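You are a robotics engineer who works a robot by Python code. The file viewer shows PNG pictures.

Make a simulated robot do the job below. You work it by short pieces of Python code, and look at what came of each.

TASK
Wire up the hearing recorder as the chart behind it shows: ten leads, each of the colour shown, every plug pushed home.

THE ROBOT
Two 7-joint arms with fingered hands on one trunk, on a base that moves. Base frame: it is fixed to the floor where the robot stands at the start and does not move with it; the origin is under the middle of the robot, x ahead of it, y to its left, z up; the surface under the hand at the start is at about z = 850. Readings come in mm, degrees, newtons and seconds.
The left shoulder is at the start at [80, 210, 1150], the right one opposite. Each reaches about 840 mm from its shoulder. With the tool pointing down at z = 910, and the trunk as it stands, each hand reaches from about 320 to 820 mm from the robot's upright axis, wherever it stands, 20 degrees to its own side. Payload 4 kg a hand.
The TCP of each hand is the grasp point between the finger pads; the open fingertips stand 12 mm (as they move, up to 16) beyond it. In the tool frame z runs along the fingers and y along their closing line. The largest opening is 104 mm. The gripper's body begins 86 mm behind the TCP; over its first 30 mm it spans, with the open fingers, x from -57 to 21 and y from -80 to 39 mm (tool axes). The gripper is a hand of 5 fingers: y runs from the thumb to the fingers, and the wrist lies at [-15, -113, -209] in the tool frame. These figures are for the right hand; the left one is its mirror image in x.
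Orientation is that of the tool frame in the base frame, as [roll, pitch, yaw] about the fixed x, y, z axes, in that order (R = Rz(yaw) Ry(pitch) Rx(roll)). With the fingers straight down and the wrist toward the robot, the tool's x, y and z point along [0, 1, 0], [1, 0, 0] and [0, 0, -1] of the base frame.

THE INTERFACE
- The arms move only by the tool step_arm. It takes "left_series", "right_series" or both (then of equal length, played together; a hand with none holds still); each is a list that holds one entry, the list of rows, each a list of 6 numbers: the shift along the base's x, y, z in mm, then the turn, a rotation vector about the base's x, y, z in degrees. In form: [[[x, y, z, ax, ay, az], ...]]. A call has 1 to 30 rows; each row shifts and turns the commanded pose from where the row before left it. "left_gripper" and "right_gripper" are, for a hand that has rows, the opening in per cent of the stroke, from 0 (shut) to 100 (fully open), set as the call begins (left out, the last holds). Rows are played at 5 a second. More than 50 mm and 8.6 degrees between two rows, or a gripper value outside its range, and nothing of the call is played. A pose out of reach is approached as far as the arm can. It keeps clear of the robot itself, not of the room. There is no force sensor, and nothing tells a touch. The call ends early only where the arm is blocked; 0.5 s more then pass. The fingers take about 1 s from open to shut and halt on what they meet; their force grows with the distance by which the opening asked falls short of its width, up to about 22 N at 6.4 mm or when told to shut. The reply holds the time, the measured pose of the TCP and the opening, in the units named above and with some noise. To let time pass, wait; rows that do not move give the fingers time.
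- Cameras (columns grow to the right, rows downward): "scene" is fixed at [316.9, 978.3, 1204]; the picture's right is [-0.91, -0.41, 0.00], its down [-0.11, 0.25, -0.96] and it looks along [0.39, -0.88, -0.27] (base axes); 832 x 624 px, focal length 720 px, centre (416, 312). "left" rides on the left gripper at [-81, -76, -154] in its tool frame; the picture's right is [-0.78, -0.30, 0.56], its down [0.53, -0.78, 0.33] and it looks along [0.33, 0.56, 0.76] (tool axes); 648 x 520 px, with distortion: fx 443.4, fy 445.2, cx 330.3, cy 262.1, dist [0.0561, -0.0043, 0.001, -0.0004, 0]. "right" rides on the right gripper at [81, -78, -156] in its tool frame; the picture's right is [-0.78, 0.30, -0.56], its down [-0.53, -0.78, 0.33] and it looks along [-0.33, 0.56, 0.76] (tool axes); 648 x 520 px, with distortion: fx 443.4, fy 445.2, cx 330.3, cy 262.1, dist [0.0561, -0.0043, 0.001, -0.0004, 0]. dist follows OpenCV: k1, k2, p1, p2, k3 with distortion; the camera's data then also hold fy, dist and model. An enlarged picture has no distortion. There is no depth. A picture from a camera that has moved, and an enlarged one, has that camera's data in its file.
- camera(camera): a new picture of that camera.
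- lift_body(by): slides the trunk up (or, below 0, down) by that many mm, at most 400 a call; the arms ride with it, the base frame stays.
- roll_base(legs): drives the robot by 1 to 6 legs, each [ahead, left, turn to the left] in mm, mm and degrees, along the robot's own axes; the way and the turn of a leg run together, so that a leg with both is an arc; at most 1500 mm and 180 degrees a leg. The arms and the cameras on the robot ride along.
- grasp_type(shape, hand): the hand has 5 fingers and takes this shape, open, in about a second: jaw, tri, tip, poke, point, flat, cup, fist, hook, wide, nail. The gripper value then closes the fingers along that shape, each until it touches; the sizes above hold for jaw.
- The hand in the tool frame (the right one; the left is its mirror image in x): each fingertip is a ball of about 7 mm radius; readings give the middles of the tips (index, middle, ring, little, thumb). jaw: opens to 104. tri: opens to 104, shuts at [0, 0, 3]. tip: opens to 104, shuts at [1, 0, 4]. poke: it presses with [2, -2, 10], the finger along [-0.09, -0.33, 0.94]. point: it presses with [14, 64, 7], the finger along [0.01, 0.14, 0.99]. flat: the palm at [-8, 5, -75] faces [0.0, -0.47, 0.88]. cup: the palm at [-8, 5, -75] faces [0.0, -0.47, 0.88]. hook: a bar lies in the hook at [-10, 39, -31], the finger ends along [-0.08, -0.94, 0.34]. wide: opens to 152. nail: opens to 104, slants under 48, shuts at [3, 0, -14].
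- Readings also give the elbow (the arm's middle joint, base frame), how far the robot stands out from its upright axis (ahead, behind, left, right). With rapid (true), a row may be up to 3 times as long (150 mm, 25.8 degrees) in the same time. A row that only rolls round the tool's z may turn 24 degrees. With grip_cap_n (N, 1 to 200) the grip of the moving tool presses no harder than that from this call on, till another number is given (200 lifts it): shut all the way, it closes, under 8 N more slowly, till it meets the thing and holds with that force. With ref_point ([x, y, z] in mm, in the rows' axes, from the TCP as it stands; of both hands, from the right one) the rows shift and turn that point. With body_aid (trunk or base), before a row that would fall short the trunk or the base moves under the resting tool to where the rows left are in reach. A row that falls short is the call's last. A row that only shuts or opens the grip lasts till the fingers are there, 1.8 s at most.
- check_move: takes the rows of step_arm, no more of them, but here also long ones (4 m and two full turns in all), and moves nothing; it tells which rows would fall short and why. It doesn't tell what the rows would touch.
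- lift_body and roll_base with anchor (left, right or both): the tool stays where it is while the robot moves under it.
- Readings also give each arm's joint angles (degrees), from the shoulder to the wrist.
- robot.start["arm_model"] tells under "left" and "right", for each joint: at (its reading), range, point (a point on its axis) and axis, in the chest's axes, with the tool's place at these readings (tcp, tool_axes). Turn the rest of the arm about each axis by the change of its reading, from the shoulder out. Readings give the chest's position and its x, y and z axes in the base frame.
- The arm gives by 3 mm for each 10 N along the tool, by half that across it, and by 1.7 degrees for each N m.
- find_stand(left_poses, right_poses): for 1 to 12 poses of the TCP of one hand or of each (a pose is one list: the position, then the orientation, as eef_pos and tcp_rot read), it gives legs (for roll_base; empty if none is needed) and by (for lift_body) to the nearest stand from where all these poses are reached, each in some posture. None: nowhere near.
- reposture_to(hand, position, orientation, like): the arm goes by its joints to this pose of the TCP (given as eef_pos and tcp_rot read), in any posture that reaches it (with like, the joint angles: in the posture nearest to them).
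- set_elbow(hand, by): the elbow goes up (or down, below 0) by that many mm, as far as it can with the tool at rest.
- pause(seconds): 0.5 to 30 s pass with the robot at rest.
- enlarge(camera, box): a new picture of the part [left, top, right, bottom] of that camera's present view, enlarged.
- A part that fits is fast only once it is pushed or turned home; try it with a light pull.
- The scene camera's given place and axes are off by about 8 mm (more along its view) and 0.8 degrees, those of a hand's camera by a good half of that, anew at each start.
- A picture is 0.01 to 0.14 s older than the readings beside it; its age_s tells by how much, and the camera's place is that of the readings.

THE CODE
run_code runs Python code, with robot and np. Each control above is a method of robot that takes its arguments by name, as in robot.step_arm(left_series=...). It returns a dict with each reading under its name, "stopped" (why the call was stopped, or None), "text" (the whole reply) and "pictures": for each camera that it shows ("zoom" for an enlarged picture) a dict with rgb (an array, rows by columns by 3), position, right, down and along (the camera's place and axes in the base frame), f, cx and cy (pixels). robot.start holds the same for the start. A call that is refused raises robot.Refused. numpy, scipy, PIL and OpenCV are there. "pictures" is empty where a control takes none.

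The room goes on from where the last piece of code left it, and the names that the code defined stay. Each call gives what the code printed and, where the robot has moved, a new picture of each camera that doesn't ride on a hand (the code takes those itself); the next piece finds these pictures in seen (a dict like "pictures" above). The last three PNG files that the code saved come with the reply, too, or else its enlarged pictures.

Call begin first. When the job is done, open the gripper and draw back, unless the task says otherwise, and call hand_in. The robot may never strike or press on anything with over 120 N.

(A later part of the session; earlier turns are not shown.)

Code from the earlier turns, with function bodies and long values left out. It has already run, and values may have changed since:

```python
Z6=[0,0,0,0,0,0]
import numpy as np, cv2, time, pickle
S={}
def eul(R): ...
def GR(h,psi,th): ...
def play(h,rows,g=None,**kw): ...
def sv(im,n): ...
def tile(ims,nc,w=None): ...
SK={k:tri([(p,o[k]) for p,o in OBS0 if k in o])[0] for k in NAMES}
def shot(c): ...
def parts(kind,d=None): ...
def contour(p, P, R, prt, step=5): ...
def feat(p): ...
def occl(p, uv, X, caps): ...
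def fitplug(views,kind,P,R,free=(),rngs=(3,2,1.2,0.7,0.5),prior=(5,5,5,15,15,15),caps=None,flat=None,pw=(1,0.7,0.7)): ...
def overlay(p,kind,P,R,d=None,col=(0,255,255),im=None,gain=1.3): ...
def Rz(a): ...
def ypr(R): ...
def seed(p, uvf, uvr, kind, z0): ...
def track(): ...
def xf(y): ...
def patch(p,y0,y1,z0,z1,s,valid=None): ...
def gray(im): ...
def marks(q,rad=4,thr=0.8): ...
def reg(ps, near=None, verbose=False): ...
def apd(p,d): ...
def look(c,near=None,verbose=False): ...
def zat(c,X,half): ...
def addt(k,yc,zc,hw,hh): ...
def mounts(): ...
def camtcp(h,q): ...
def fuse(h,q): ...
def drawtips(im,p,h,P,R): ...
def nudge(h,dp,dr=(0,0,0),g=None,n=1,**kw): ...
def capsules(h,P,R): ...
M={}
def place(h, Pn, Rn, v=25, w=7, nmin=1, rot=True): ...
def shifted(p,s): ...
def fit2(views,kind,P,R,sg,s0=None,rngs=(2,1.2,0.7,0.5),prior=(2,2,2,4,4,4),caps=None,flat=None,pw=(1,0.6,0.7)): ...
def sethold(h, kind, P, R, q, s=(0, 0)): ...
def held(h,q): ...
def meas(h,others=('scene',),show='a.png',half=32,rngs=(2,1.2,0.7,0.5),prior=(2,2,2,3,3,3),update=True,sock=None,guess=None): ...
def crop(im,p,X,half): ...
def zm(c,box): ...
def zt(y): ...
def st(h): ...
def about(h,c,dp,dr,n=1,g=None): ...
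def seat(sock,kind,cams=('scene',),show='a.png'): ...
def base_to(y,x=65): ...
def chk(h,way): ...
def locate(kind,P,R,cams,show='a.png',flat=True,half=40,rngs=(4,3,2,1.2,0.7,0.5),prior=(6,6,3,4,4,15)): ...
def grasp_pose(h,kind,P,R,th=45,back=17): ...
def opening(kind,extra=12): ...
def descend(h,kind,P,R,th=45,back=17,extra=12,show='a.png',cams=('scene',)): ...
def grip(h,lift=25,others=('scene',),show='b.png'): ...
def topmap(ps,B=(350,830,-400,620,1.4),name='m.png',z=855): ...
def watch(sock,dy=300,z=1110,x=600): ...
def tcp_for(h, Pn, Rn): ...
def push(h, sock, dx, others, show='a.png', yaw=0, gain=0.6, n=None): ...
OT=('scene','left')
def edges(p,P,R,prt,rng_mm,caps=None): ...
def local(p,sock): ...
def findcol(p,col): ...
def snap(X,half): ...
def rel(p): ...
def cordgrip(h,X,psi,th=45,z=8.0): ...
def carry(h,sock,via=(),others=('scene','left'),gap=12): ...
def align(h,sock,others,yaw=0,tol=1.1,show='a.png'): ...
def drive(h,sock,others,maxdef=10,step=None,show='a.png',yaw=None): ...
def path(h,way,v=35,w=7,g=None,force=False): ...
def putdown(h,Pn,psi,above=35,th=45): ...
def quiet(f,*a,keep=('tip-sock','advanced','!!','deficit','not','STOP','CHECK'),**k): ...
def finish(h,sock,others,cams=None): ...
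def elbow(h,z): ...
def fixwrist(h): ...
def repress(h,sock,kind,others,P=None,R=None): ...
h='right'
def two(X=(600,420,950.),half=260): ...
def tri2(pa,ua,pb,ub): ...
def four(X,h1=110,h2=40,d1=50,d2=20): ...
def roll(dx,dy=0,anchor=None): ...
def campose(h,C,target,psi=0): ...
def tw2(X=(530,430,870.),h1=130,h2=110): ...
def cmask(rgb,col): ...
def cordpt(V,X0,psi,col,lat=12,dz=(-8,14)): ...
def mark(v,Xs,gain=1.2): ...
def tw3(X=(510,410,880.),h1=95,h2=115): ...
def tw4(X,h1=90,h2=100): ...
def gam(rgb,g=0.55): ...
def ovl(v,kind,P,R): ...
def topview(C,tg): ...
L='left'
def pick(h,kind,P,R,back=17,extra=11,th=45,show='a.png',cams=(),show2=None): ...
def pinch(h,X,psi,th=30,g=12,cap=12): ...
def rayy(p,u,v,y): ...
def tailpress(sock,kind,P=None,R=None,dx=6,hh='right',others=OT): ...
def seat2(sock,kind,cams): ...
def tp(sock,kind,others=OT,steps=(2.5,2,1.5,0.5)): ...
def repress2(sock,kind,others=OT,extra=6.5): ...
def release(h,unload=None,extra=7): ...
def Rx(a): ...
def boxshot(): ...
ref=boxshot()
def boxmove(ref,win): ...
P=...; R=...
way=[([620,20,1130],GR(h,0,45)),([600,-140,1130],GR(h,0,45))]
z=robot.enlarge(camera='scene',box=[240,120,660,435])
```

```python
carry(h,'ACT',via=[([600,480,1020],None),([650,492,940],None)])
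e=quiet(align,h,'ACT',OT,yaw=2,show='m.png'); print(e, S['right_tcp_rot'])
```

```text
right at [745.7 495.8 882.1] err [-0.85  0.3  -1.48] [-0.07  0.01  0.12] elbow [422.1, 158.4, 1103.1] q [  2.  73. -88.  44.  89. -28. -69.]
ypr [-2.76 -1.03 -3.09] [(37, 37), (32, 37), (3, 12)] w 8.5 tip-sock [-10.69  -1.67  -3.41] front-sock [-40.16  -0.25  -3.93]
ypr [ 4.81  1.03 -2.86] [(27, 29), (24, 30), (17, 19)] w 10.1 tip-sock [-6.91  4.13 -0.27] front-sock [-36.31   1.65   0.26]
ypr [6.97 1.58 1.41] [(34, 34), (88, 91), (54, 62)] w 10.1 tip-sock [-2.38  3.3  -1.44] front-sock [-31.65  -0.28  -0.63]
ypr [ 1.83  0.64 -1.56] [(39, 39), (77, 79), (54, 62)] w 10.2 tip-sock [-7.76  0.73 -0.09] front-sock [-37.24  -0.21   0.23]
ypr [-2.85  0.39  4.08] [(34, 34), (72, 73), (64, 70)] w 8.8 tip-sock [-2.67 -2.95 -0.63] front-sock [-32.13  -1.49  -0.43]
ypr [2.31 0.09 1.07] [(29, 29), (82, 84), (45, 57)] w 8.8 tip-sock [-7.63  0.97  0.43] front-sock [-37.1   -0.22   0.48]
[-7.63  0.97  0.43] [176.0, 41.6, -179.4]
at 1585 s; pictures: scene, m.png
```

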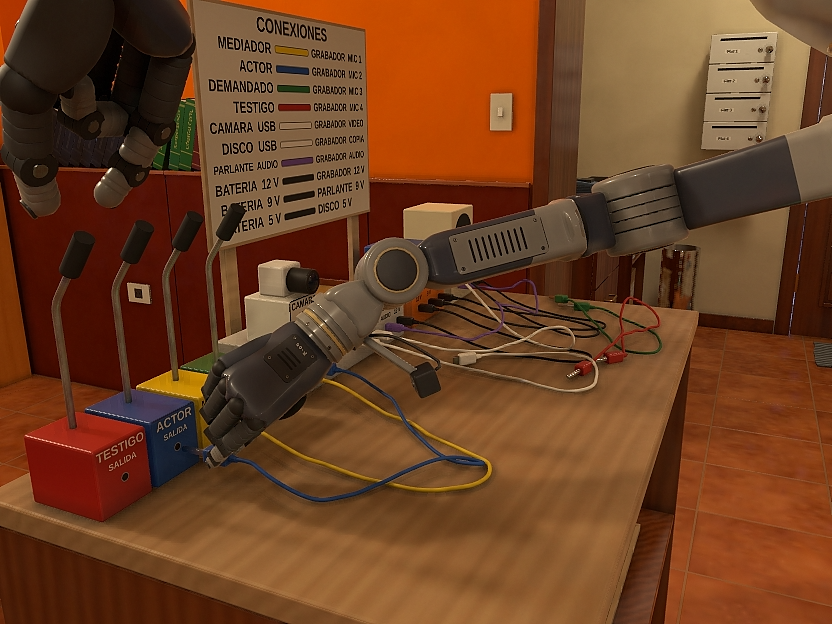

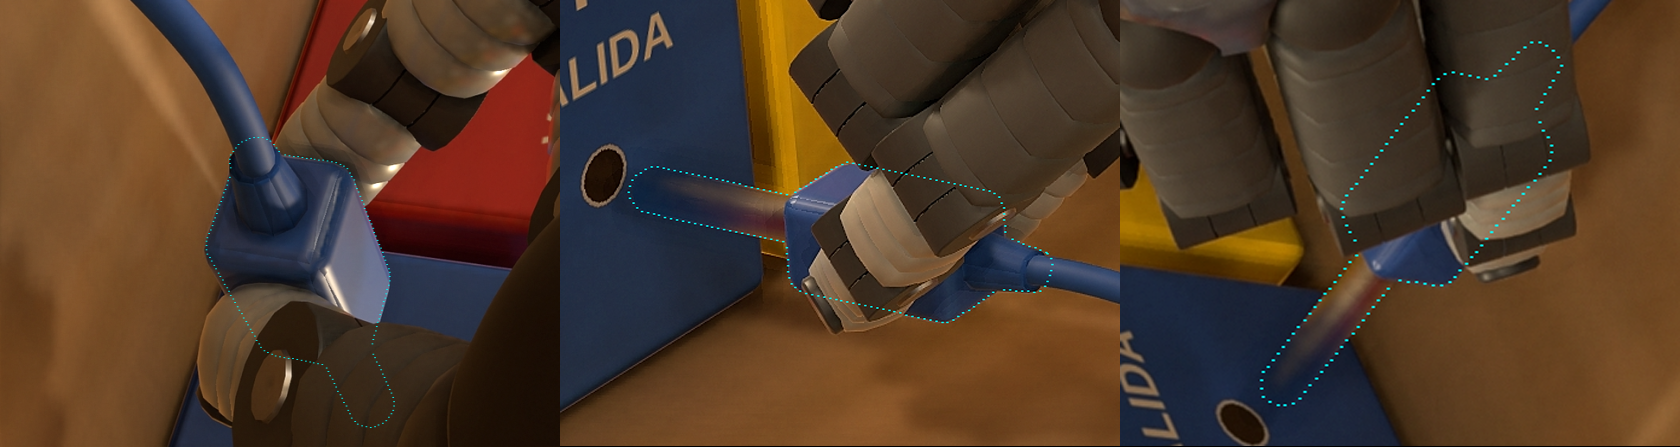

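```python
def closein(sock,g=2.3,n=4,others=OT):
    for i in range(n):
        e=M['tip']-SK[sock]
        if abs(e[0]+g)<1.3 and np.linalg.norm(e[1:])<0.9: break
        nudge(h,[-g-e[0],-0.8*e[1],-0.8*e[2]],n=2); quiet(meas,h,others,sock=sock,show='m.png')
    M['def']=0
closein('ACT')
```

```text
ypr [1.91 0.35 0.5 ] [(40, 40), (79, 82), (55, 63)] w 8.8 tip-sock [-2.6  -0.29 -0.64] front-sock [-32.08  -1.27  -0.46]
at 1586 s; pictures: scene, m.png
```

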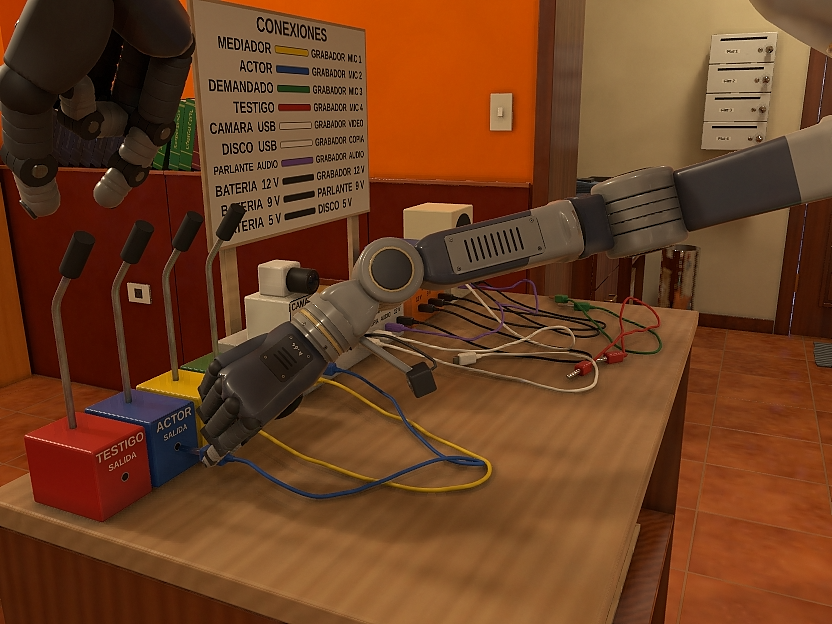

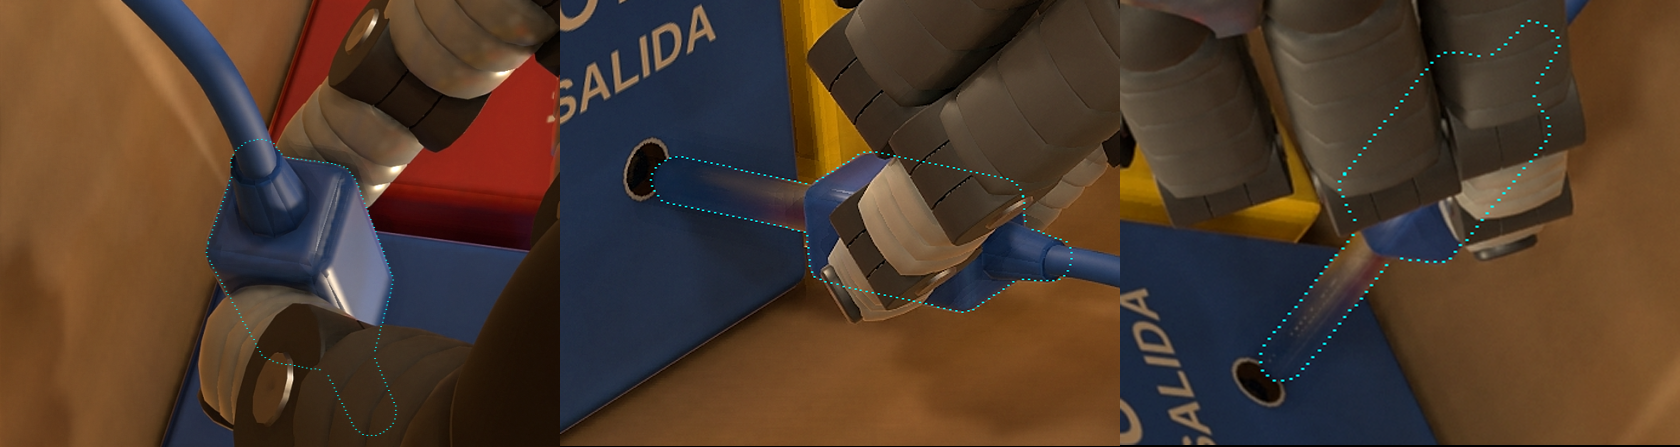

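```python
try: g=finish(h,'ACT',OT,cams=OT+('right',)); print(g)
finally: print('box',boxmove(ref,(220,120,400,300)))
```

```text
ypr [3.33 0.21 0.22] [(32, 34), (69, 71), (35, 42)] w 9.1 tip-sock [4.57 0.88 0.92] front-sock [-24.88  -0.83   1.03] advanced 7.2 of 7.0, deficit 0.0
ypr [ 2.21 -1.18  0.38] [(33, 37), (58, 58), (25, 31)] w 9.2 tip-sock [9.68 0.84 0.83] front-sock [-19.79  -0.3    0.22] advanced 5.1 of 7.0, deficit 1.9
ypr [ 1.96 -0.93  1.1 ] [(33, 34), (49, 49), (15, 21)] w 8.2 tip-sock [17.28  0.67  0.52] front-sock [-12.2   -0.34   0.04] advanced 7.6 of 7.0, deficit 1.3
ypr [ 0.72 -1.14  1.87] [(29, 31), (32, 33), (11, 20)] w 8.3 tip-sock [19.1   0.69  0.6 ] front-sock [-10.39   0.32   0.01] advanced 1.8 of 7.0, deficit 6.5
ypr [ 1.72 -0.35  3.09] [(28, 33), (33, 35), (9, 12)] w 8.3 tip-sock [24.07  0.25 -1.09] front-sock [-5.42 -0.63 -1.27] advanced 5.0 of 3.0, deficit 4.5
ypr [1.65 0.16 0.75] [(31, 33), (35, 37), (5, 10)] w 8.2 tip-sock [29.63  1.72 -0.55] front-sock [ 0.14  0.88 -0.47] advanced 5.6 of 6.9, deficit 5.9
ypr [1.76 0.68 0.46] [(32, 34), (34, 37), (12, 21)] w 8.3 tip-sock [29.3   2.28 -0.47] front-sock [-0.18  1.37 -0.12] advanced -0.3 of 2.0, deficit 8.2
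ACT front-sock [-0.17 -0.02  0.38] [ 0.59 -0.51 -1.05] [(68, 72), (70, 84), (54, 65)] [(4, [-0.34, 0.19]), (3, [-0.09, -0.07]), (1, [-0.08, 0.12])]
[-0.17 -0.02  0.38]
box [0.01 0.05]
at 1596 s; pictures: scene, b.png, a.png
```

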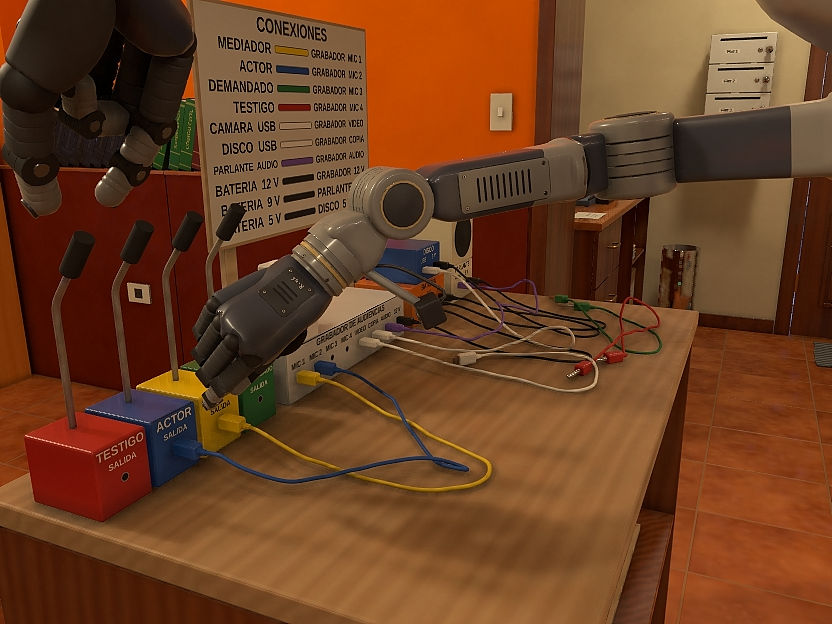

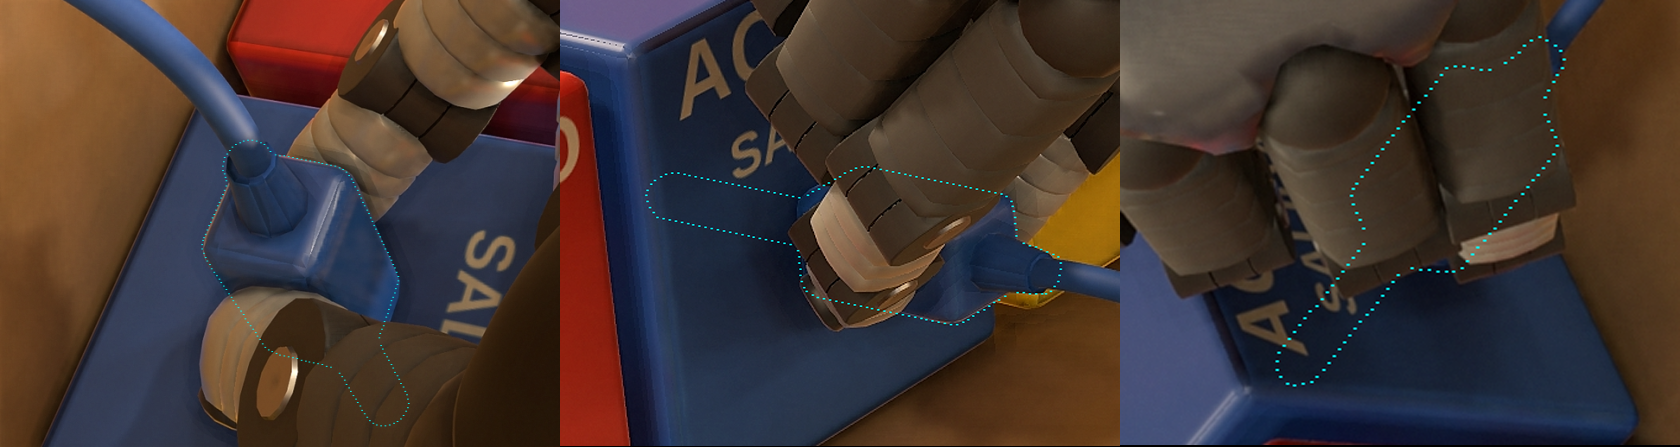

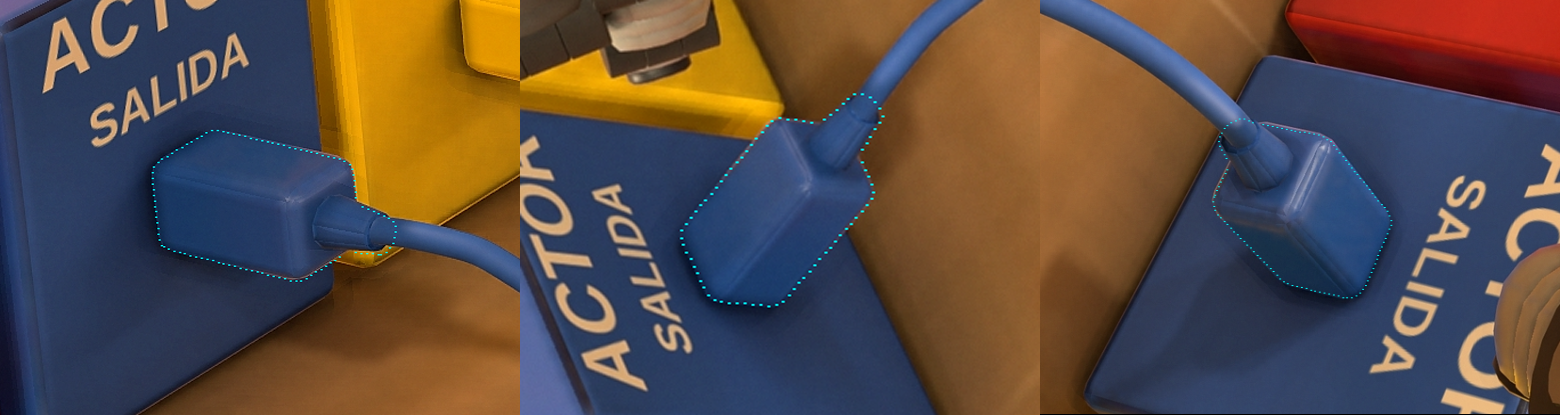

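```python
path(h,[([640,420,1040],GR(h,0,45)),([620,200,1080],GR(h,0,45))])
path(L,[([580,600,1170],GR(L,0,25))])
base_to(60,0)
path(h,[([560,-260,1100],GR(h,0,45))])
c=topview([470,90,1200],[490,-30,852]); topmap([c],B=(370,720,-330,170,1.8)); sv(gam(c['rgb'],0.85),'a.png')
z=robot.enlarge(camera='scene',box=[520,290,680,410]); sv(gam(z['pictures']['zoom']['rgb'],0.75),'b.png')
```

```text
right at [ 616.8  203.1 1079.2] err [-3.2  3.1 -0.8] [0.43 0.3  0.02] elbow [244.7, -93.6, 1188.6] q [ 66.  90. -80.  99. 107. -46. -77.]
left at [ 581.7  597.7 1168.3] err [ 1.7 -2.3 -1.7] [0.18 0.1  0.08] elbow [283.4, 866.0, 1235.0] q [ 57. 100. -64.  84. -61.  78. 115.]
base [1.5, 52.8, -0.0] None
right at [ 560.3 -259.  1100.6] err [0.3 1.  0.6] [-0.   0.3  0.1] elbow [147.2, -446.7, 1162.9] q [ 74.  86. -71.  87. 117. -63. -97.]
left at [ 495.5   56.7 1002.7] err [-0.33  0.72  1.09] [0.21 0.1  0.11] elbow [377.2, 327.0, 1210.8] q [  8.  94. -90.  52. -60.  90. 136.]
at 1608 s; pictures: scene, m.png, a.png, b.png
```

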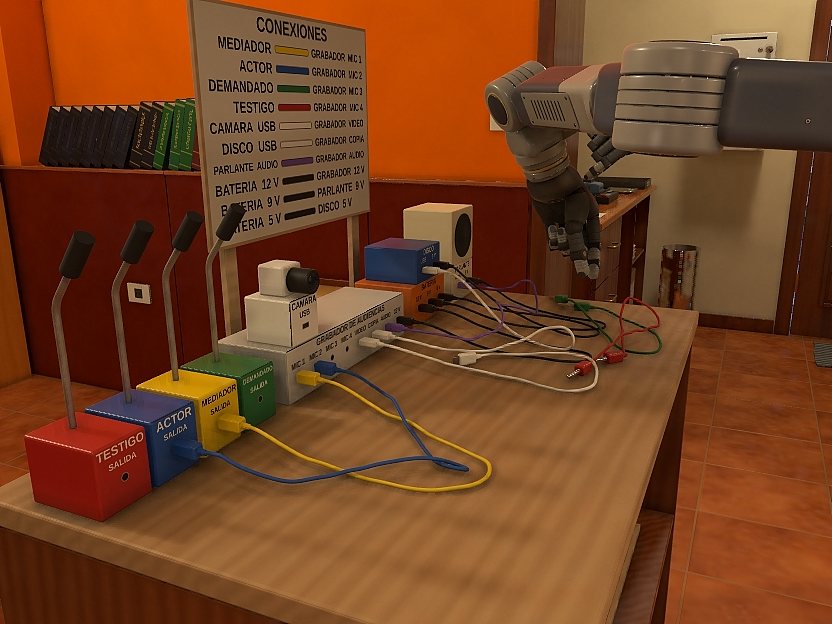

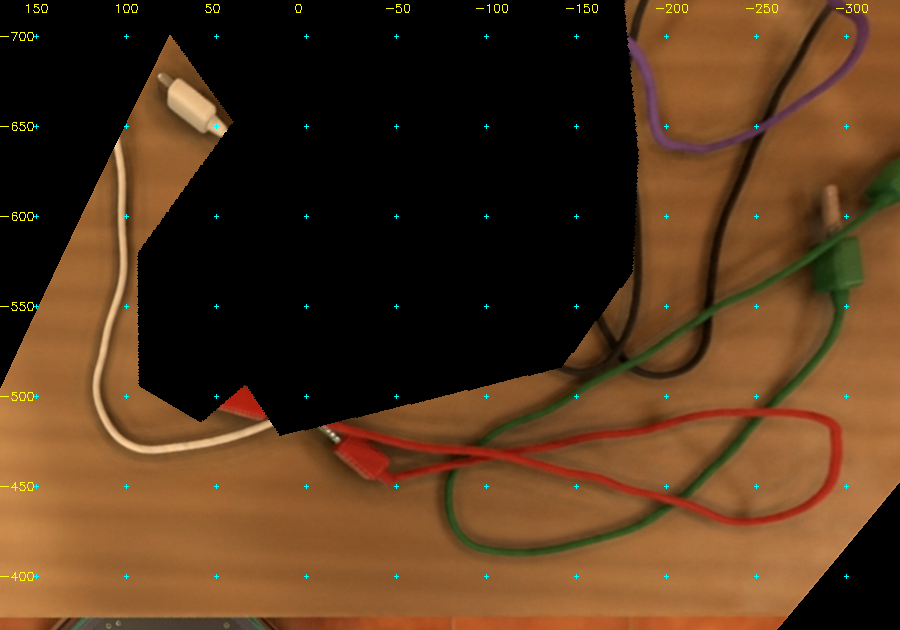

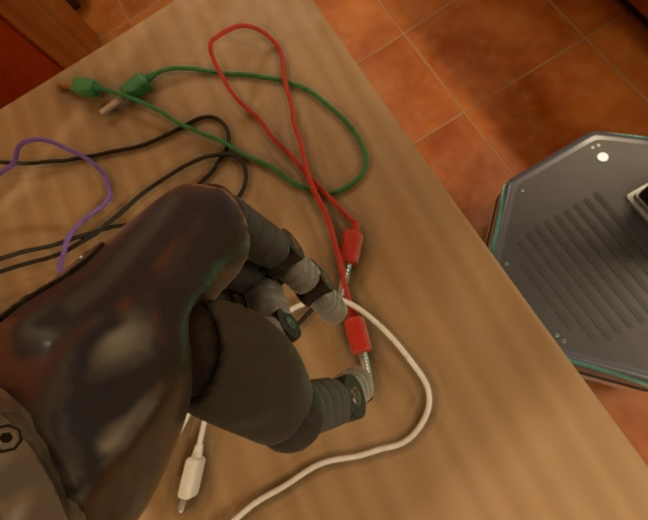

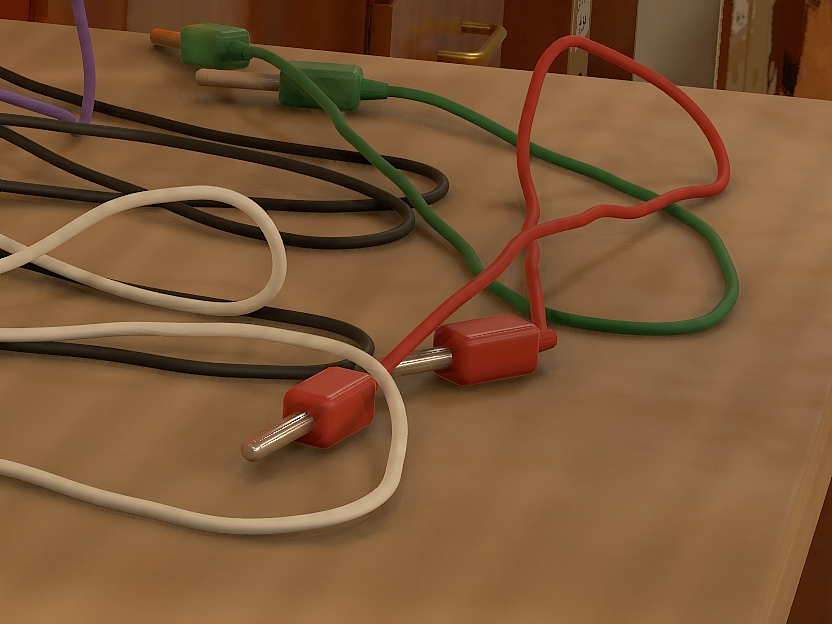

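```python
path(L,[([560,300,1130],GR(L,0,25))])
path(h,[([520,-100,1020],GR(h,0,40)),([495,-10,950],GR(h,0,35))],g=14)
look('right'); look('left'); look('scene')
X0=np.array([535,-3,866.]); V=[zat('right',X0,50),zat('scene',X0,50)]
res=[]
for X,ps in (([570,3,866],8),([550,-2,866],5),([530,-3,867],0),([512,0,867],-25)):
    try:
        r=cordpt(V,np.array(X,float),ps,'white'); print(r); res.append(r[0])
    except Exception as e: print('err',e)
sv(tile([mark(v,res) for v in V],2),'a.png')
```

```text
left at [ 560.8  299.  1127.4] err [ 0.8 -1.  -2.6] [ 0.   0.1 -0.2] elbow [229.8, 525.3, 1211.3] q [ 57.  95. -68.  76. -63.  78. 104.]
right at [494.  -10.3 950.8] err [-1.  -0.3  0.8] [-0.  -0.2 -0.3] elbow [257.3, -395.9, 1150.3] q [ 50.  82. -98. 111.  67. -37. -33.]
(array([571.25,  -5.91, 859.5 ]), [1.34, 0.99])
(array([550.7 ,  -9.97, 861.5 ]), [0.39, 0.49])
(array([530.  , -12.  , 863.25]), [0.61, 0.24])
(array([511.05,  -2.04, 859.  ]), [1.17, 0.0])
at 1614 s; pictures: scene, a.png
```

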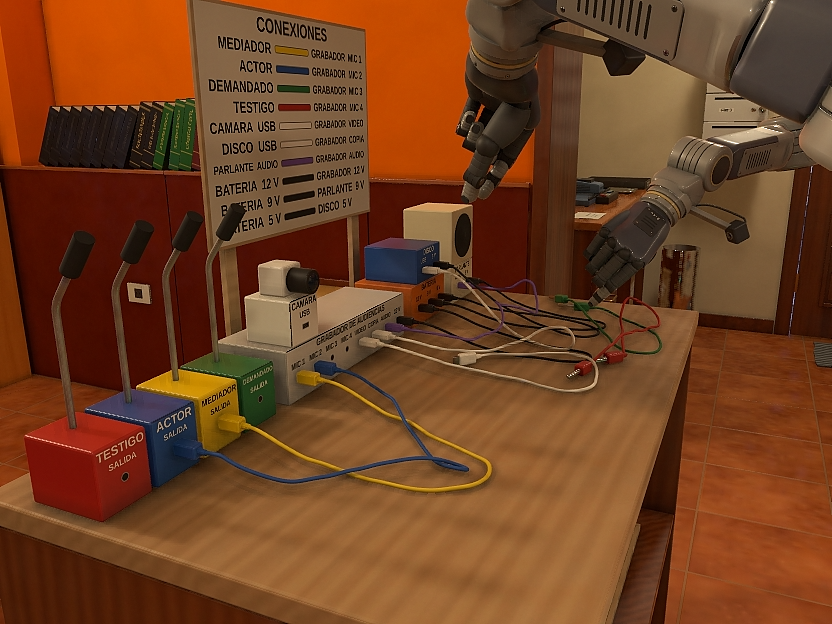

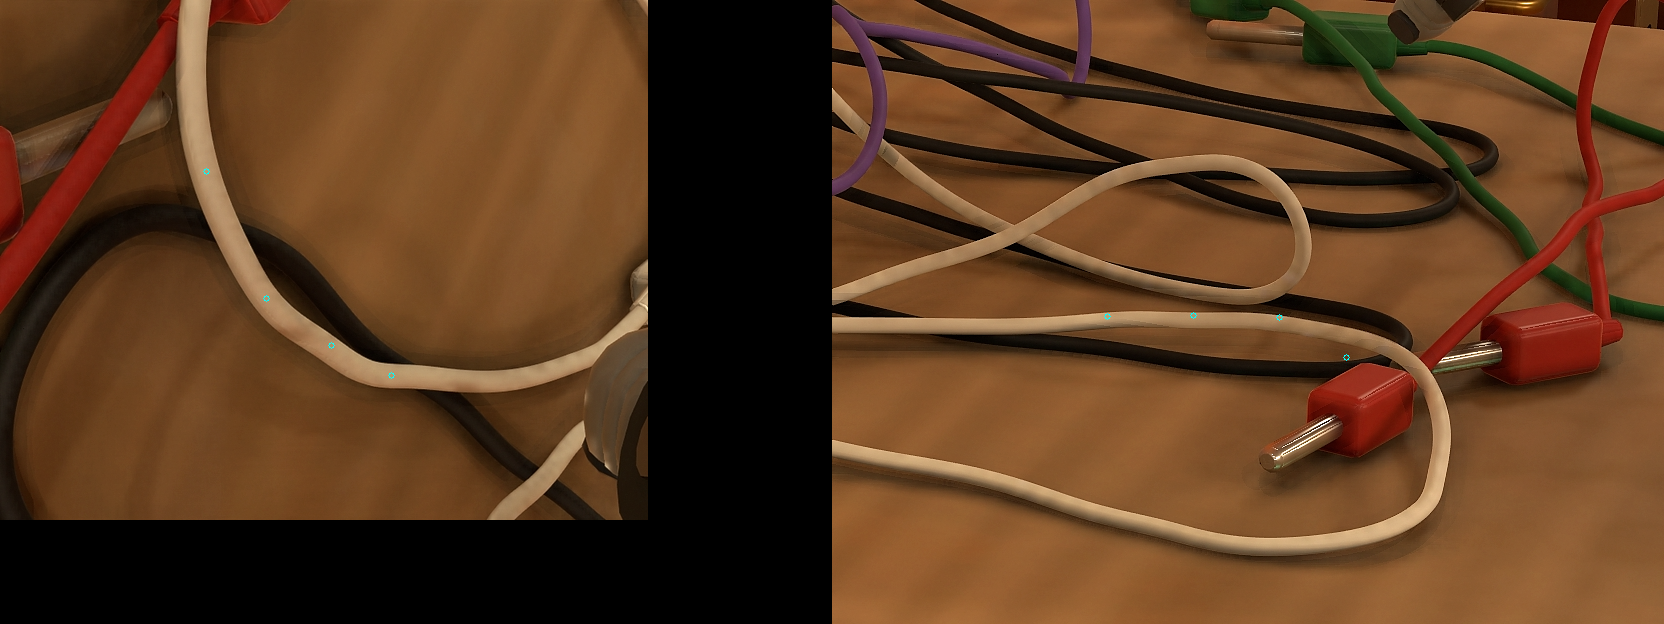

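```python
T,G=pinch(h,[530,-12,864.2],-3,th=30,g=12,cap=12)
print(S['right_gripper_width'])
nudge(h,[3,5,35],n=5)
z=robot.enlarge(camera='scene',box=[480,290,680,440]); sv(gam(z['pictures']['zoom']['rgb'],0.75),'a.png')
```

```text
right at [532.7 -11.  891.5] err [4.46 0.11 0.18] [-0.18 -0.09  0.3 ] elbow [279.7, -375.4, 1132.3] q [  44.   78. -103.   97.   73.  -33.  -40.]
err [ 0.31  0.08 -1.47]
0.0
at 1619 s; pictures: scene, a.png
```

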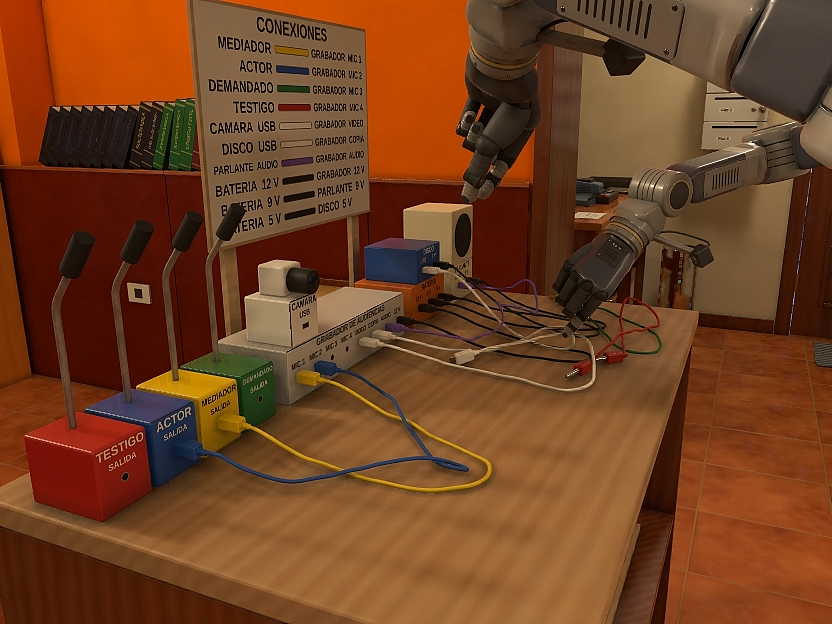

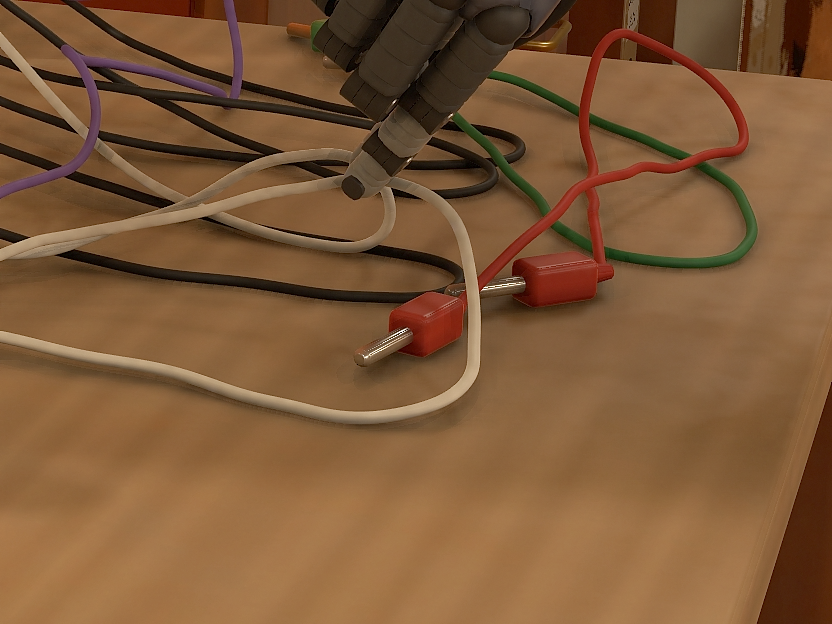

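```python
path(h,[([540,30,935],GR(h,-8,30)),([548,100,925],GR(h,-15,30)),([548,135,890],GR(h,-20,30))],v=15)
z=robot.enlarge(camera='scene',box=[420,290,680,485]); sv(gam(z['pictures']['zoom']['rgb'],0.75),'a.png')
sv(gam(look('left')['rgb'],0.8),'b.png')
```

```text
right at [548.8 135.9 888.7] err [ 0.8  0.9 -1.3] [-0.12 -0.06 -0.15] elbow [361.6, -233.1, 1103.6] q [ 12.  72. -94.  85.  37. -51.   9.]
at 1623 s; pictures: scene, a.png, b.png
```

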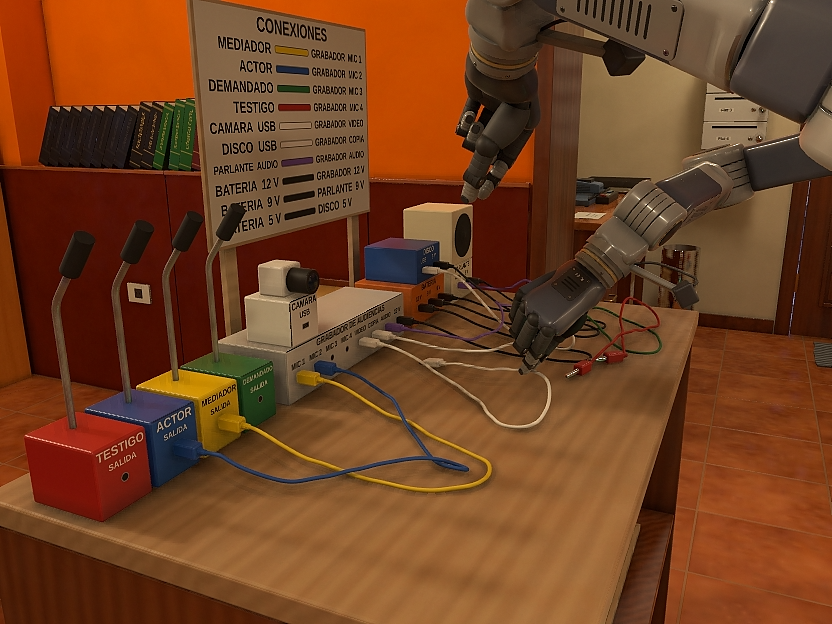

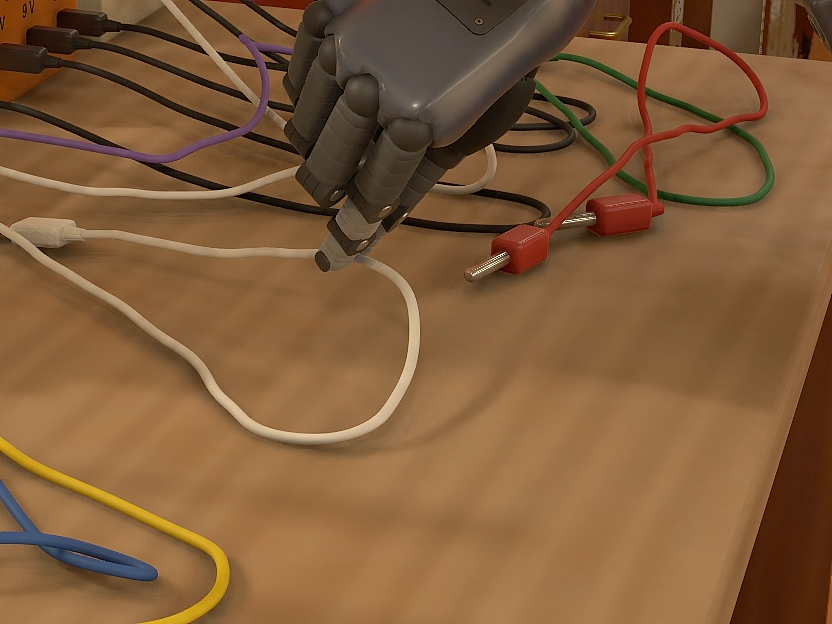

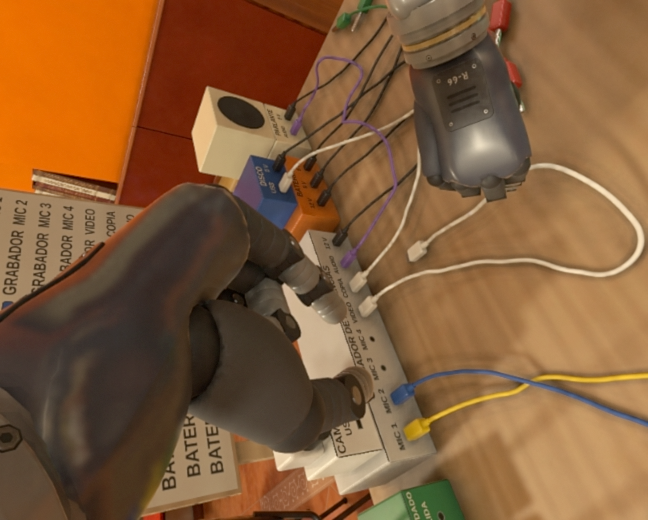

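```python
path(h,[([548,112,866],GR(h,-12,25))],v=12)
play(h,[Z6]*5,g=18,grip_cap_n=200)
nudge(h,[-8,0,25],n=3); nudge(h,[-10,0,60],n=3)
path(h,[([560,-100,1060],GR(h,0,45))])
z=robot.enlarge(camera='scene',box=[400,290,680,500]); sv(gam(z['pictures']['zoom']['rgb'],0.75),'a.png')
G=GR(L,72,45)
way=[([520,150,1080],GR(L,40,40)),([490,5,975],G)]
print(chk(L,way), S['left_joint angles'])
```

```text
right at [547.8 111.6 866.2] err [-0.2 -0.4  0.2] [ 0.38  0.02 -0.13] elbow [347.9, -267.6, 1105.4] q [ 19.  72. -97.  83.  54. -40.  -9.]
right at [ 561.4 -100.3 1061.7] err [ 1.4 -0.3  1.7] [-0.14  0.3   0.06] elbow [213.3, -422.7, 1154.4] q [ 60.  83. -79. 102.  92. -47. -66.]
CHECK left hand would fall short: row 3, 4 (row 3: joint 5, 7 at its end (1 is at the shoulder); short by 66.0 mm and 12.0 degrees; another posture of the arm reaches the last pose; with body_aid the robot looks for a place from which the rows are in reach)
False [56.9, 94.4, -67.9, 76.2, -63.4, 78.1, 103.9]
at 1631 s; pictures: scene, a.png
```

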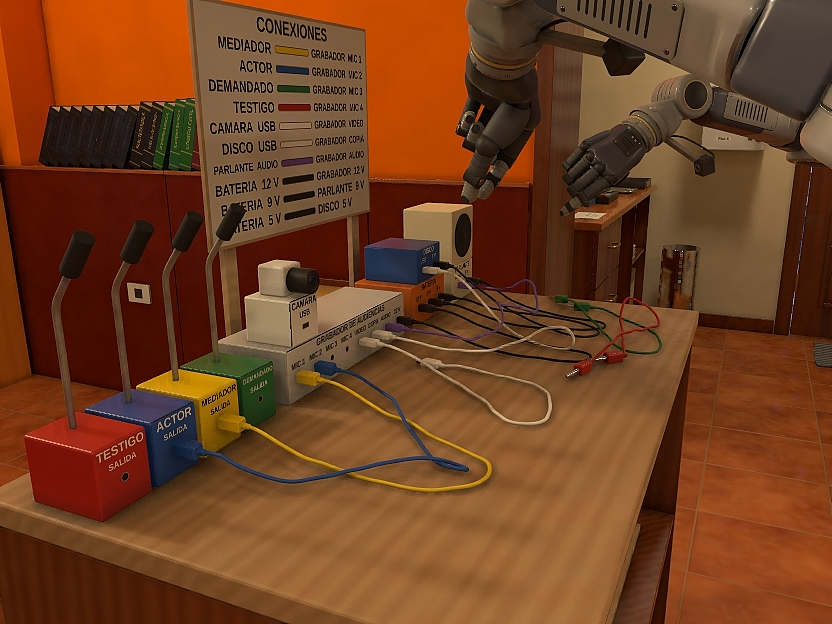

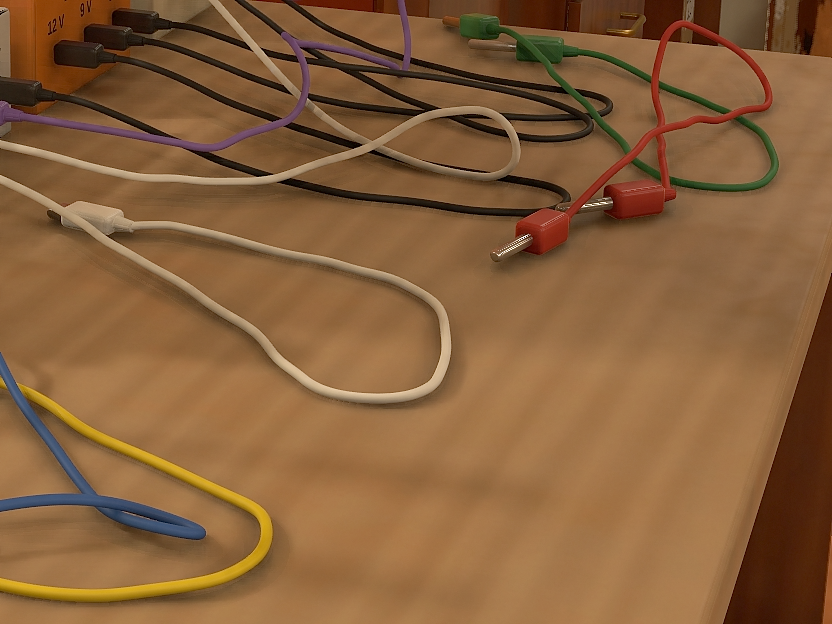

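```python
P,R=locate('jack',np.array([503,44,858.]),Rz(72),('scene','left'),show='a.png',prior=(8,8,2,4,4,20),rngs=(8,6,4,3,2,1.2,0.7,0.5))[:2]
T,G=grasp_pose(h,'jack',P,R,45,17)
print(chk(h,[([520,-30,1020],GR(h,35,45)),(T+[-10,-30,110],G),(T,G)]))
print(robot.find_stand(right_poses=[list(T)+list(eul(G)),list(T+[0,0,110])+list(eul(G))])['text'][:300])
```

```text
plug [504.83  46.71 859.07] [73.26  0.62  0.09] [(91, 107), (115, 123)] sh [-0.4  -0.33  0.49 -0.77] above table 0.75
True
legs: [[75.0, 0.0, 0.0]]
by: 0.0
at 1631 s; pictures: scene, a.png
```

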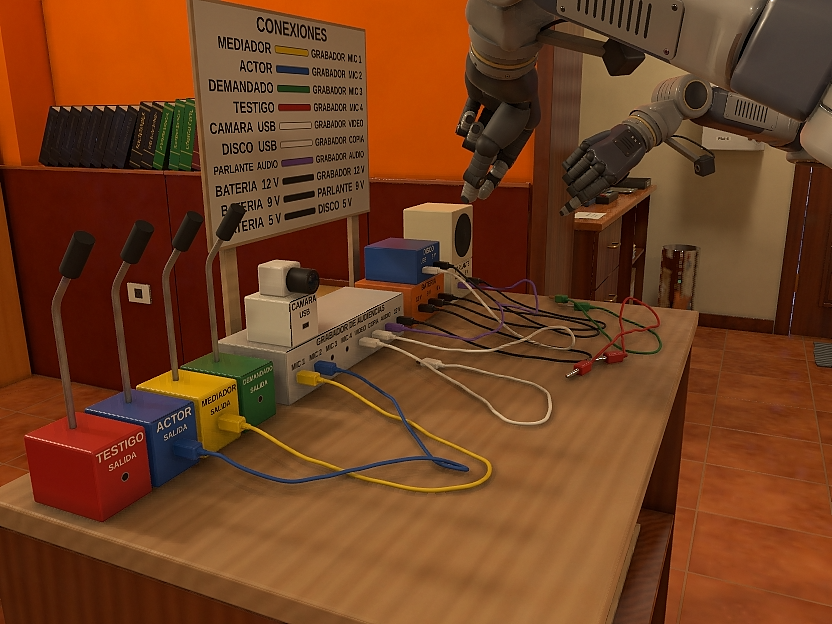

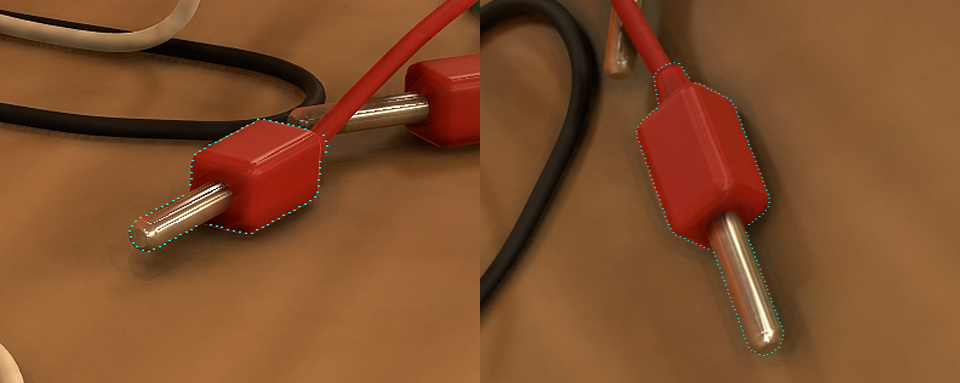

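```python
base_to(90,58)
watch('MIC4')
way=[([520,-30,1020],GR(h,35,45)),(T+[-10,-30,110],G)]
print(chk(h,way+[(T,G)])); path(h,way,g=25)
P,R=locate('jack',P,R,('scene','right','left'),show='a.png')[:2]
print(S['right_elbow'])
```

```text
base [60.0, 92.0, -0.0] None
left at [ 599.5  454.9 1108.8] err [-0.5   0.31 -1.2 ] [-0.09  0.1  -0.24] elbow [245.7, 583.7, 1190.5] q [ 66.  91. -67.  66. -61.  88.  87.]
True
right at [488.8  -0.7 971.8] err [1.76 0.51 0.14] [0.   0.   0.04] elbow [309.3, -338.8, 1084.5] q [  48.   69.  -78.   83.  123.  -93. -142.]
plug [505.89  43.54 858.36] [73.54  0.29 -1.31] [(97, 109), (127, 128), (0, 1)] sh [0.06 0.08 1.19 0.03 0.   0.  ] above table 0.03
[309.3, -338.8, 1084.5]
at 1636 s; pictures: scene, a.png
```

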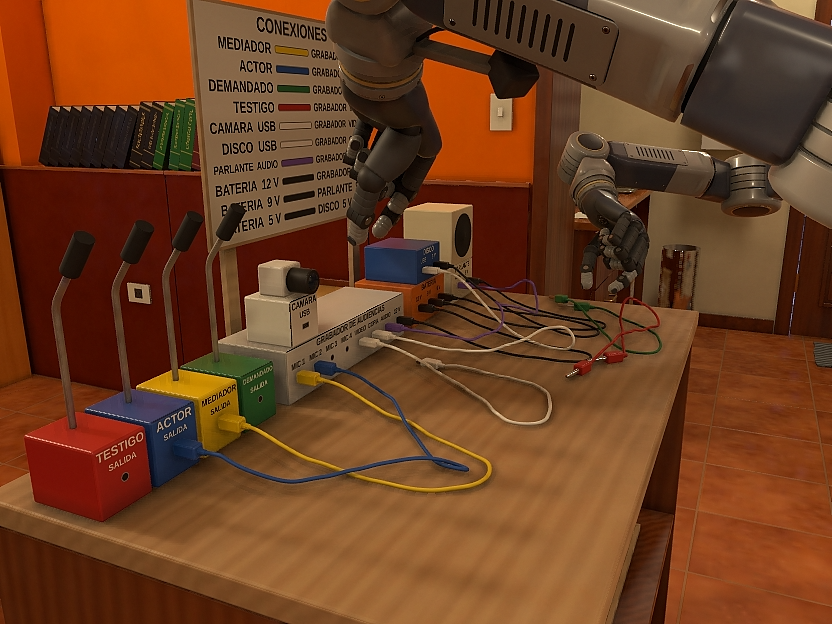

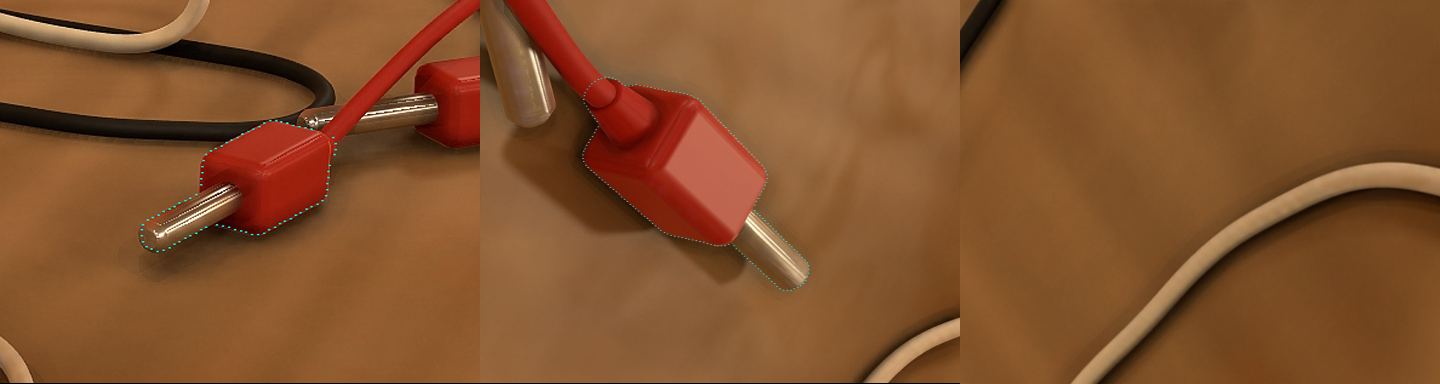

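```python
quiet(pick,h,'jack',P,R,show=None,back=17,extra=10)
way=[([490,-20,980],GR(h,55,45)),([500,-50,1100],GR(h,30,45)),([540,20,1230],GR(h,10,45))]
print(chk(h,way)); path(h,way,v=20)
quiet(meas,h,(),show='b.png',prior=(3,3,3,6,6,6),rngs=(3,2,1.2,0.7,0.5))
```

```text
ypr [74.15  0.43 -2.84] [(38, 40)] w 11.1
True
right at [ 539.5   18.1 1228.9] err [-0.5 -1.9 -1.1] [ 0.05  0.11 -0.03] elbow [341.8, -340.0, 1202.6] q [ 45.  94. -48. 103.  99. -74. -52.]
ypr [ 9.17  0.66 -1.26] [(38, 40)] w 10.8
at 1648 s; pictures: scene, b.png
```

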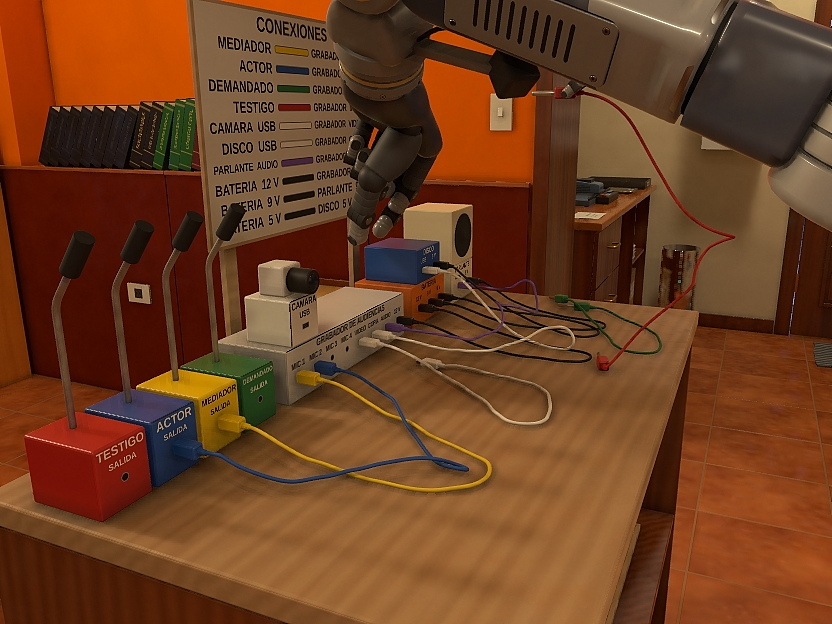

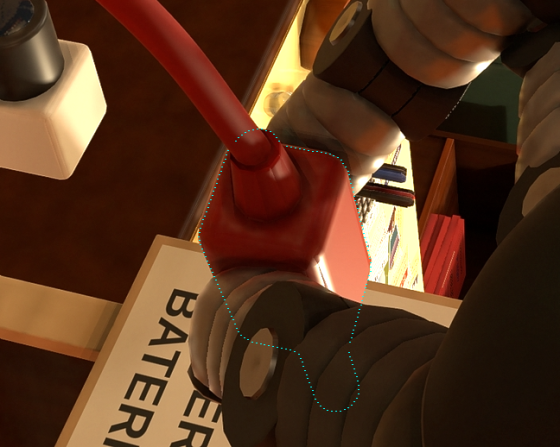

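```python
carry(h,'MIC4',via=[([620,130,1130],None),([680,155,980],None)])
e=quiet(align,h,'MIC4',OT,yaw=2,show='m.png'); print(e, S['right_tcp_rot'])
closein('MIC4')
```

```text
right at [748.1 159.  883.9] err [-0.41  2.46  1.26] [ 0.07 -0.12  0.11] elbow [408.8, -181.8, 1077.3] q [ 10.  68. -85.  54.  76. -24. -67.]
ypr [ 3.62  0.86 -3.22] [(38, 39), (46, 64), (37, 45)] w 10.6 tip-sock [-11.07   6.75  -1.35] front-sock [-40.51   4.89  -0.91]
ypr [ 1.47 -0.46  1.56] [(35, 36), (98, 108), (44, 71)] w 10.9 tip-sock [-5.46 -1.44  0.66] front-sock [-34.95  -2.19   0.43]
ypr [ 2.03 -0.01  0.09] [(37, 38), (91, 107), (36, 65)] w 10.9 tip-sock [-2.57  1.49 -0.6 ] front-sock [-32.05   0.44  -0.61]
ypr [2.06 0.07 0.35] [(36, 37), (105, 118), (47, 78)] w 10.9 tip-sock [-2.03 -0.57  0.09] front-sock [-31.51  -1.63   0.13]
[-2.03 -0.57  0.09] [175.5, 45.7, 176.6]
at 1656 s; pictures: scene, m.png
```

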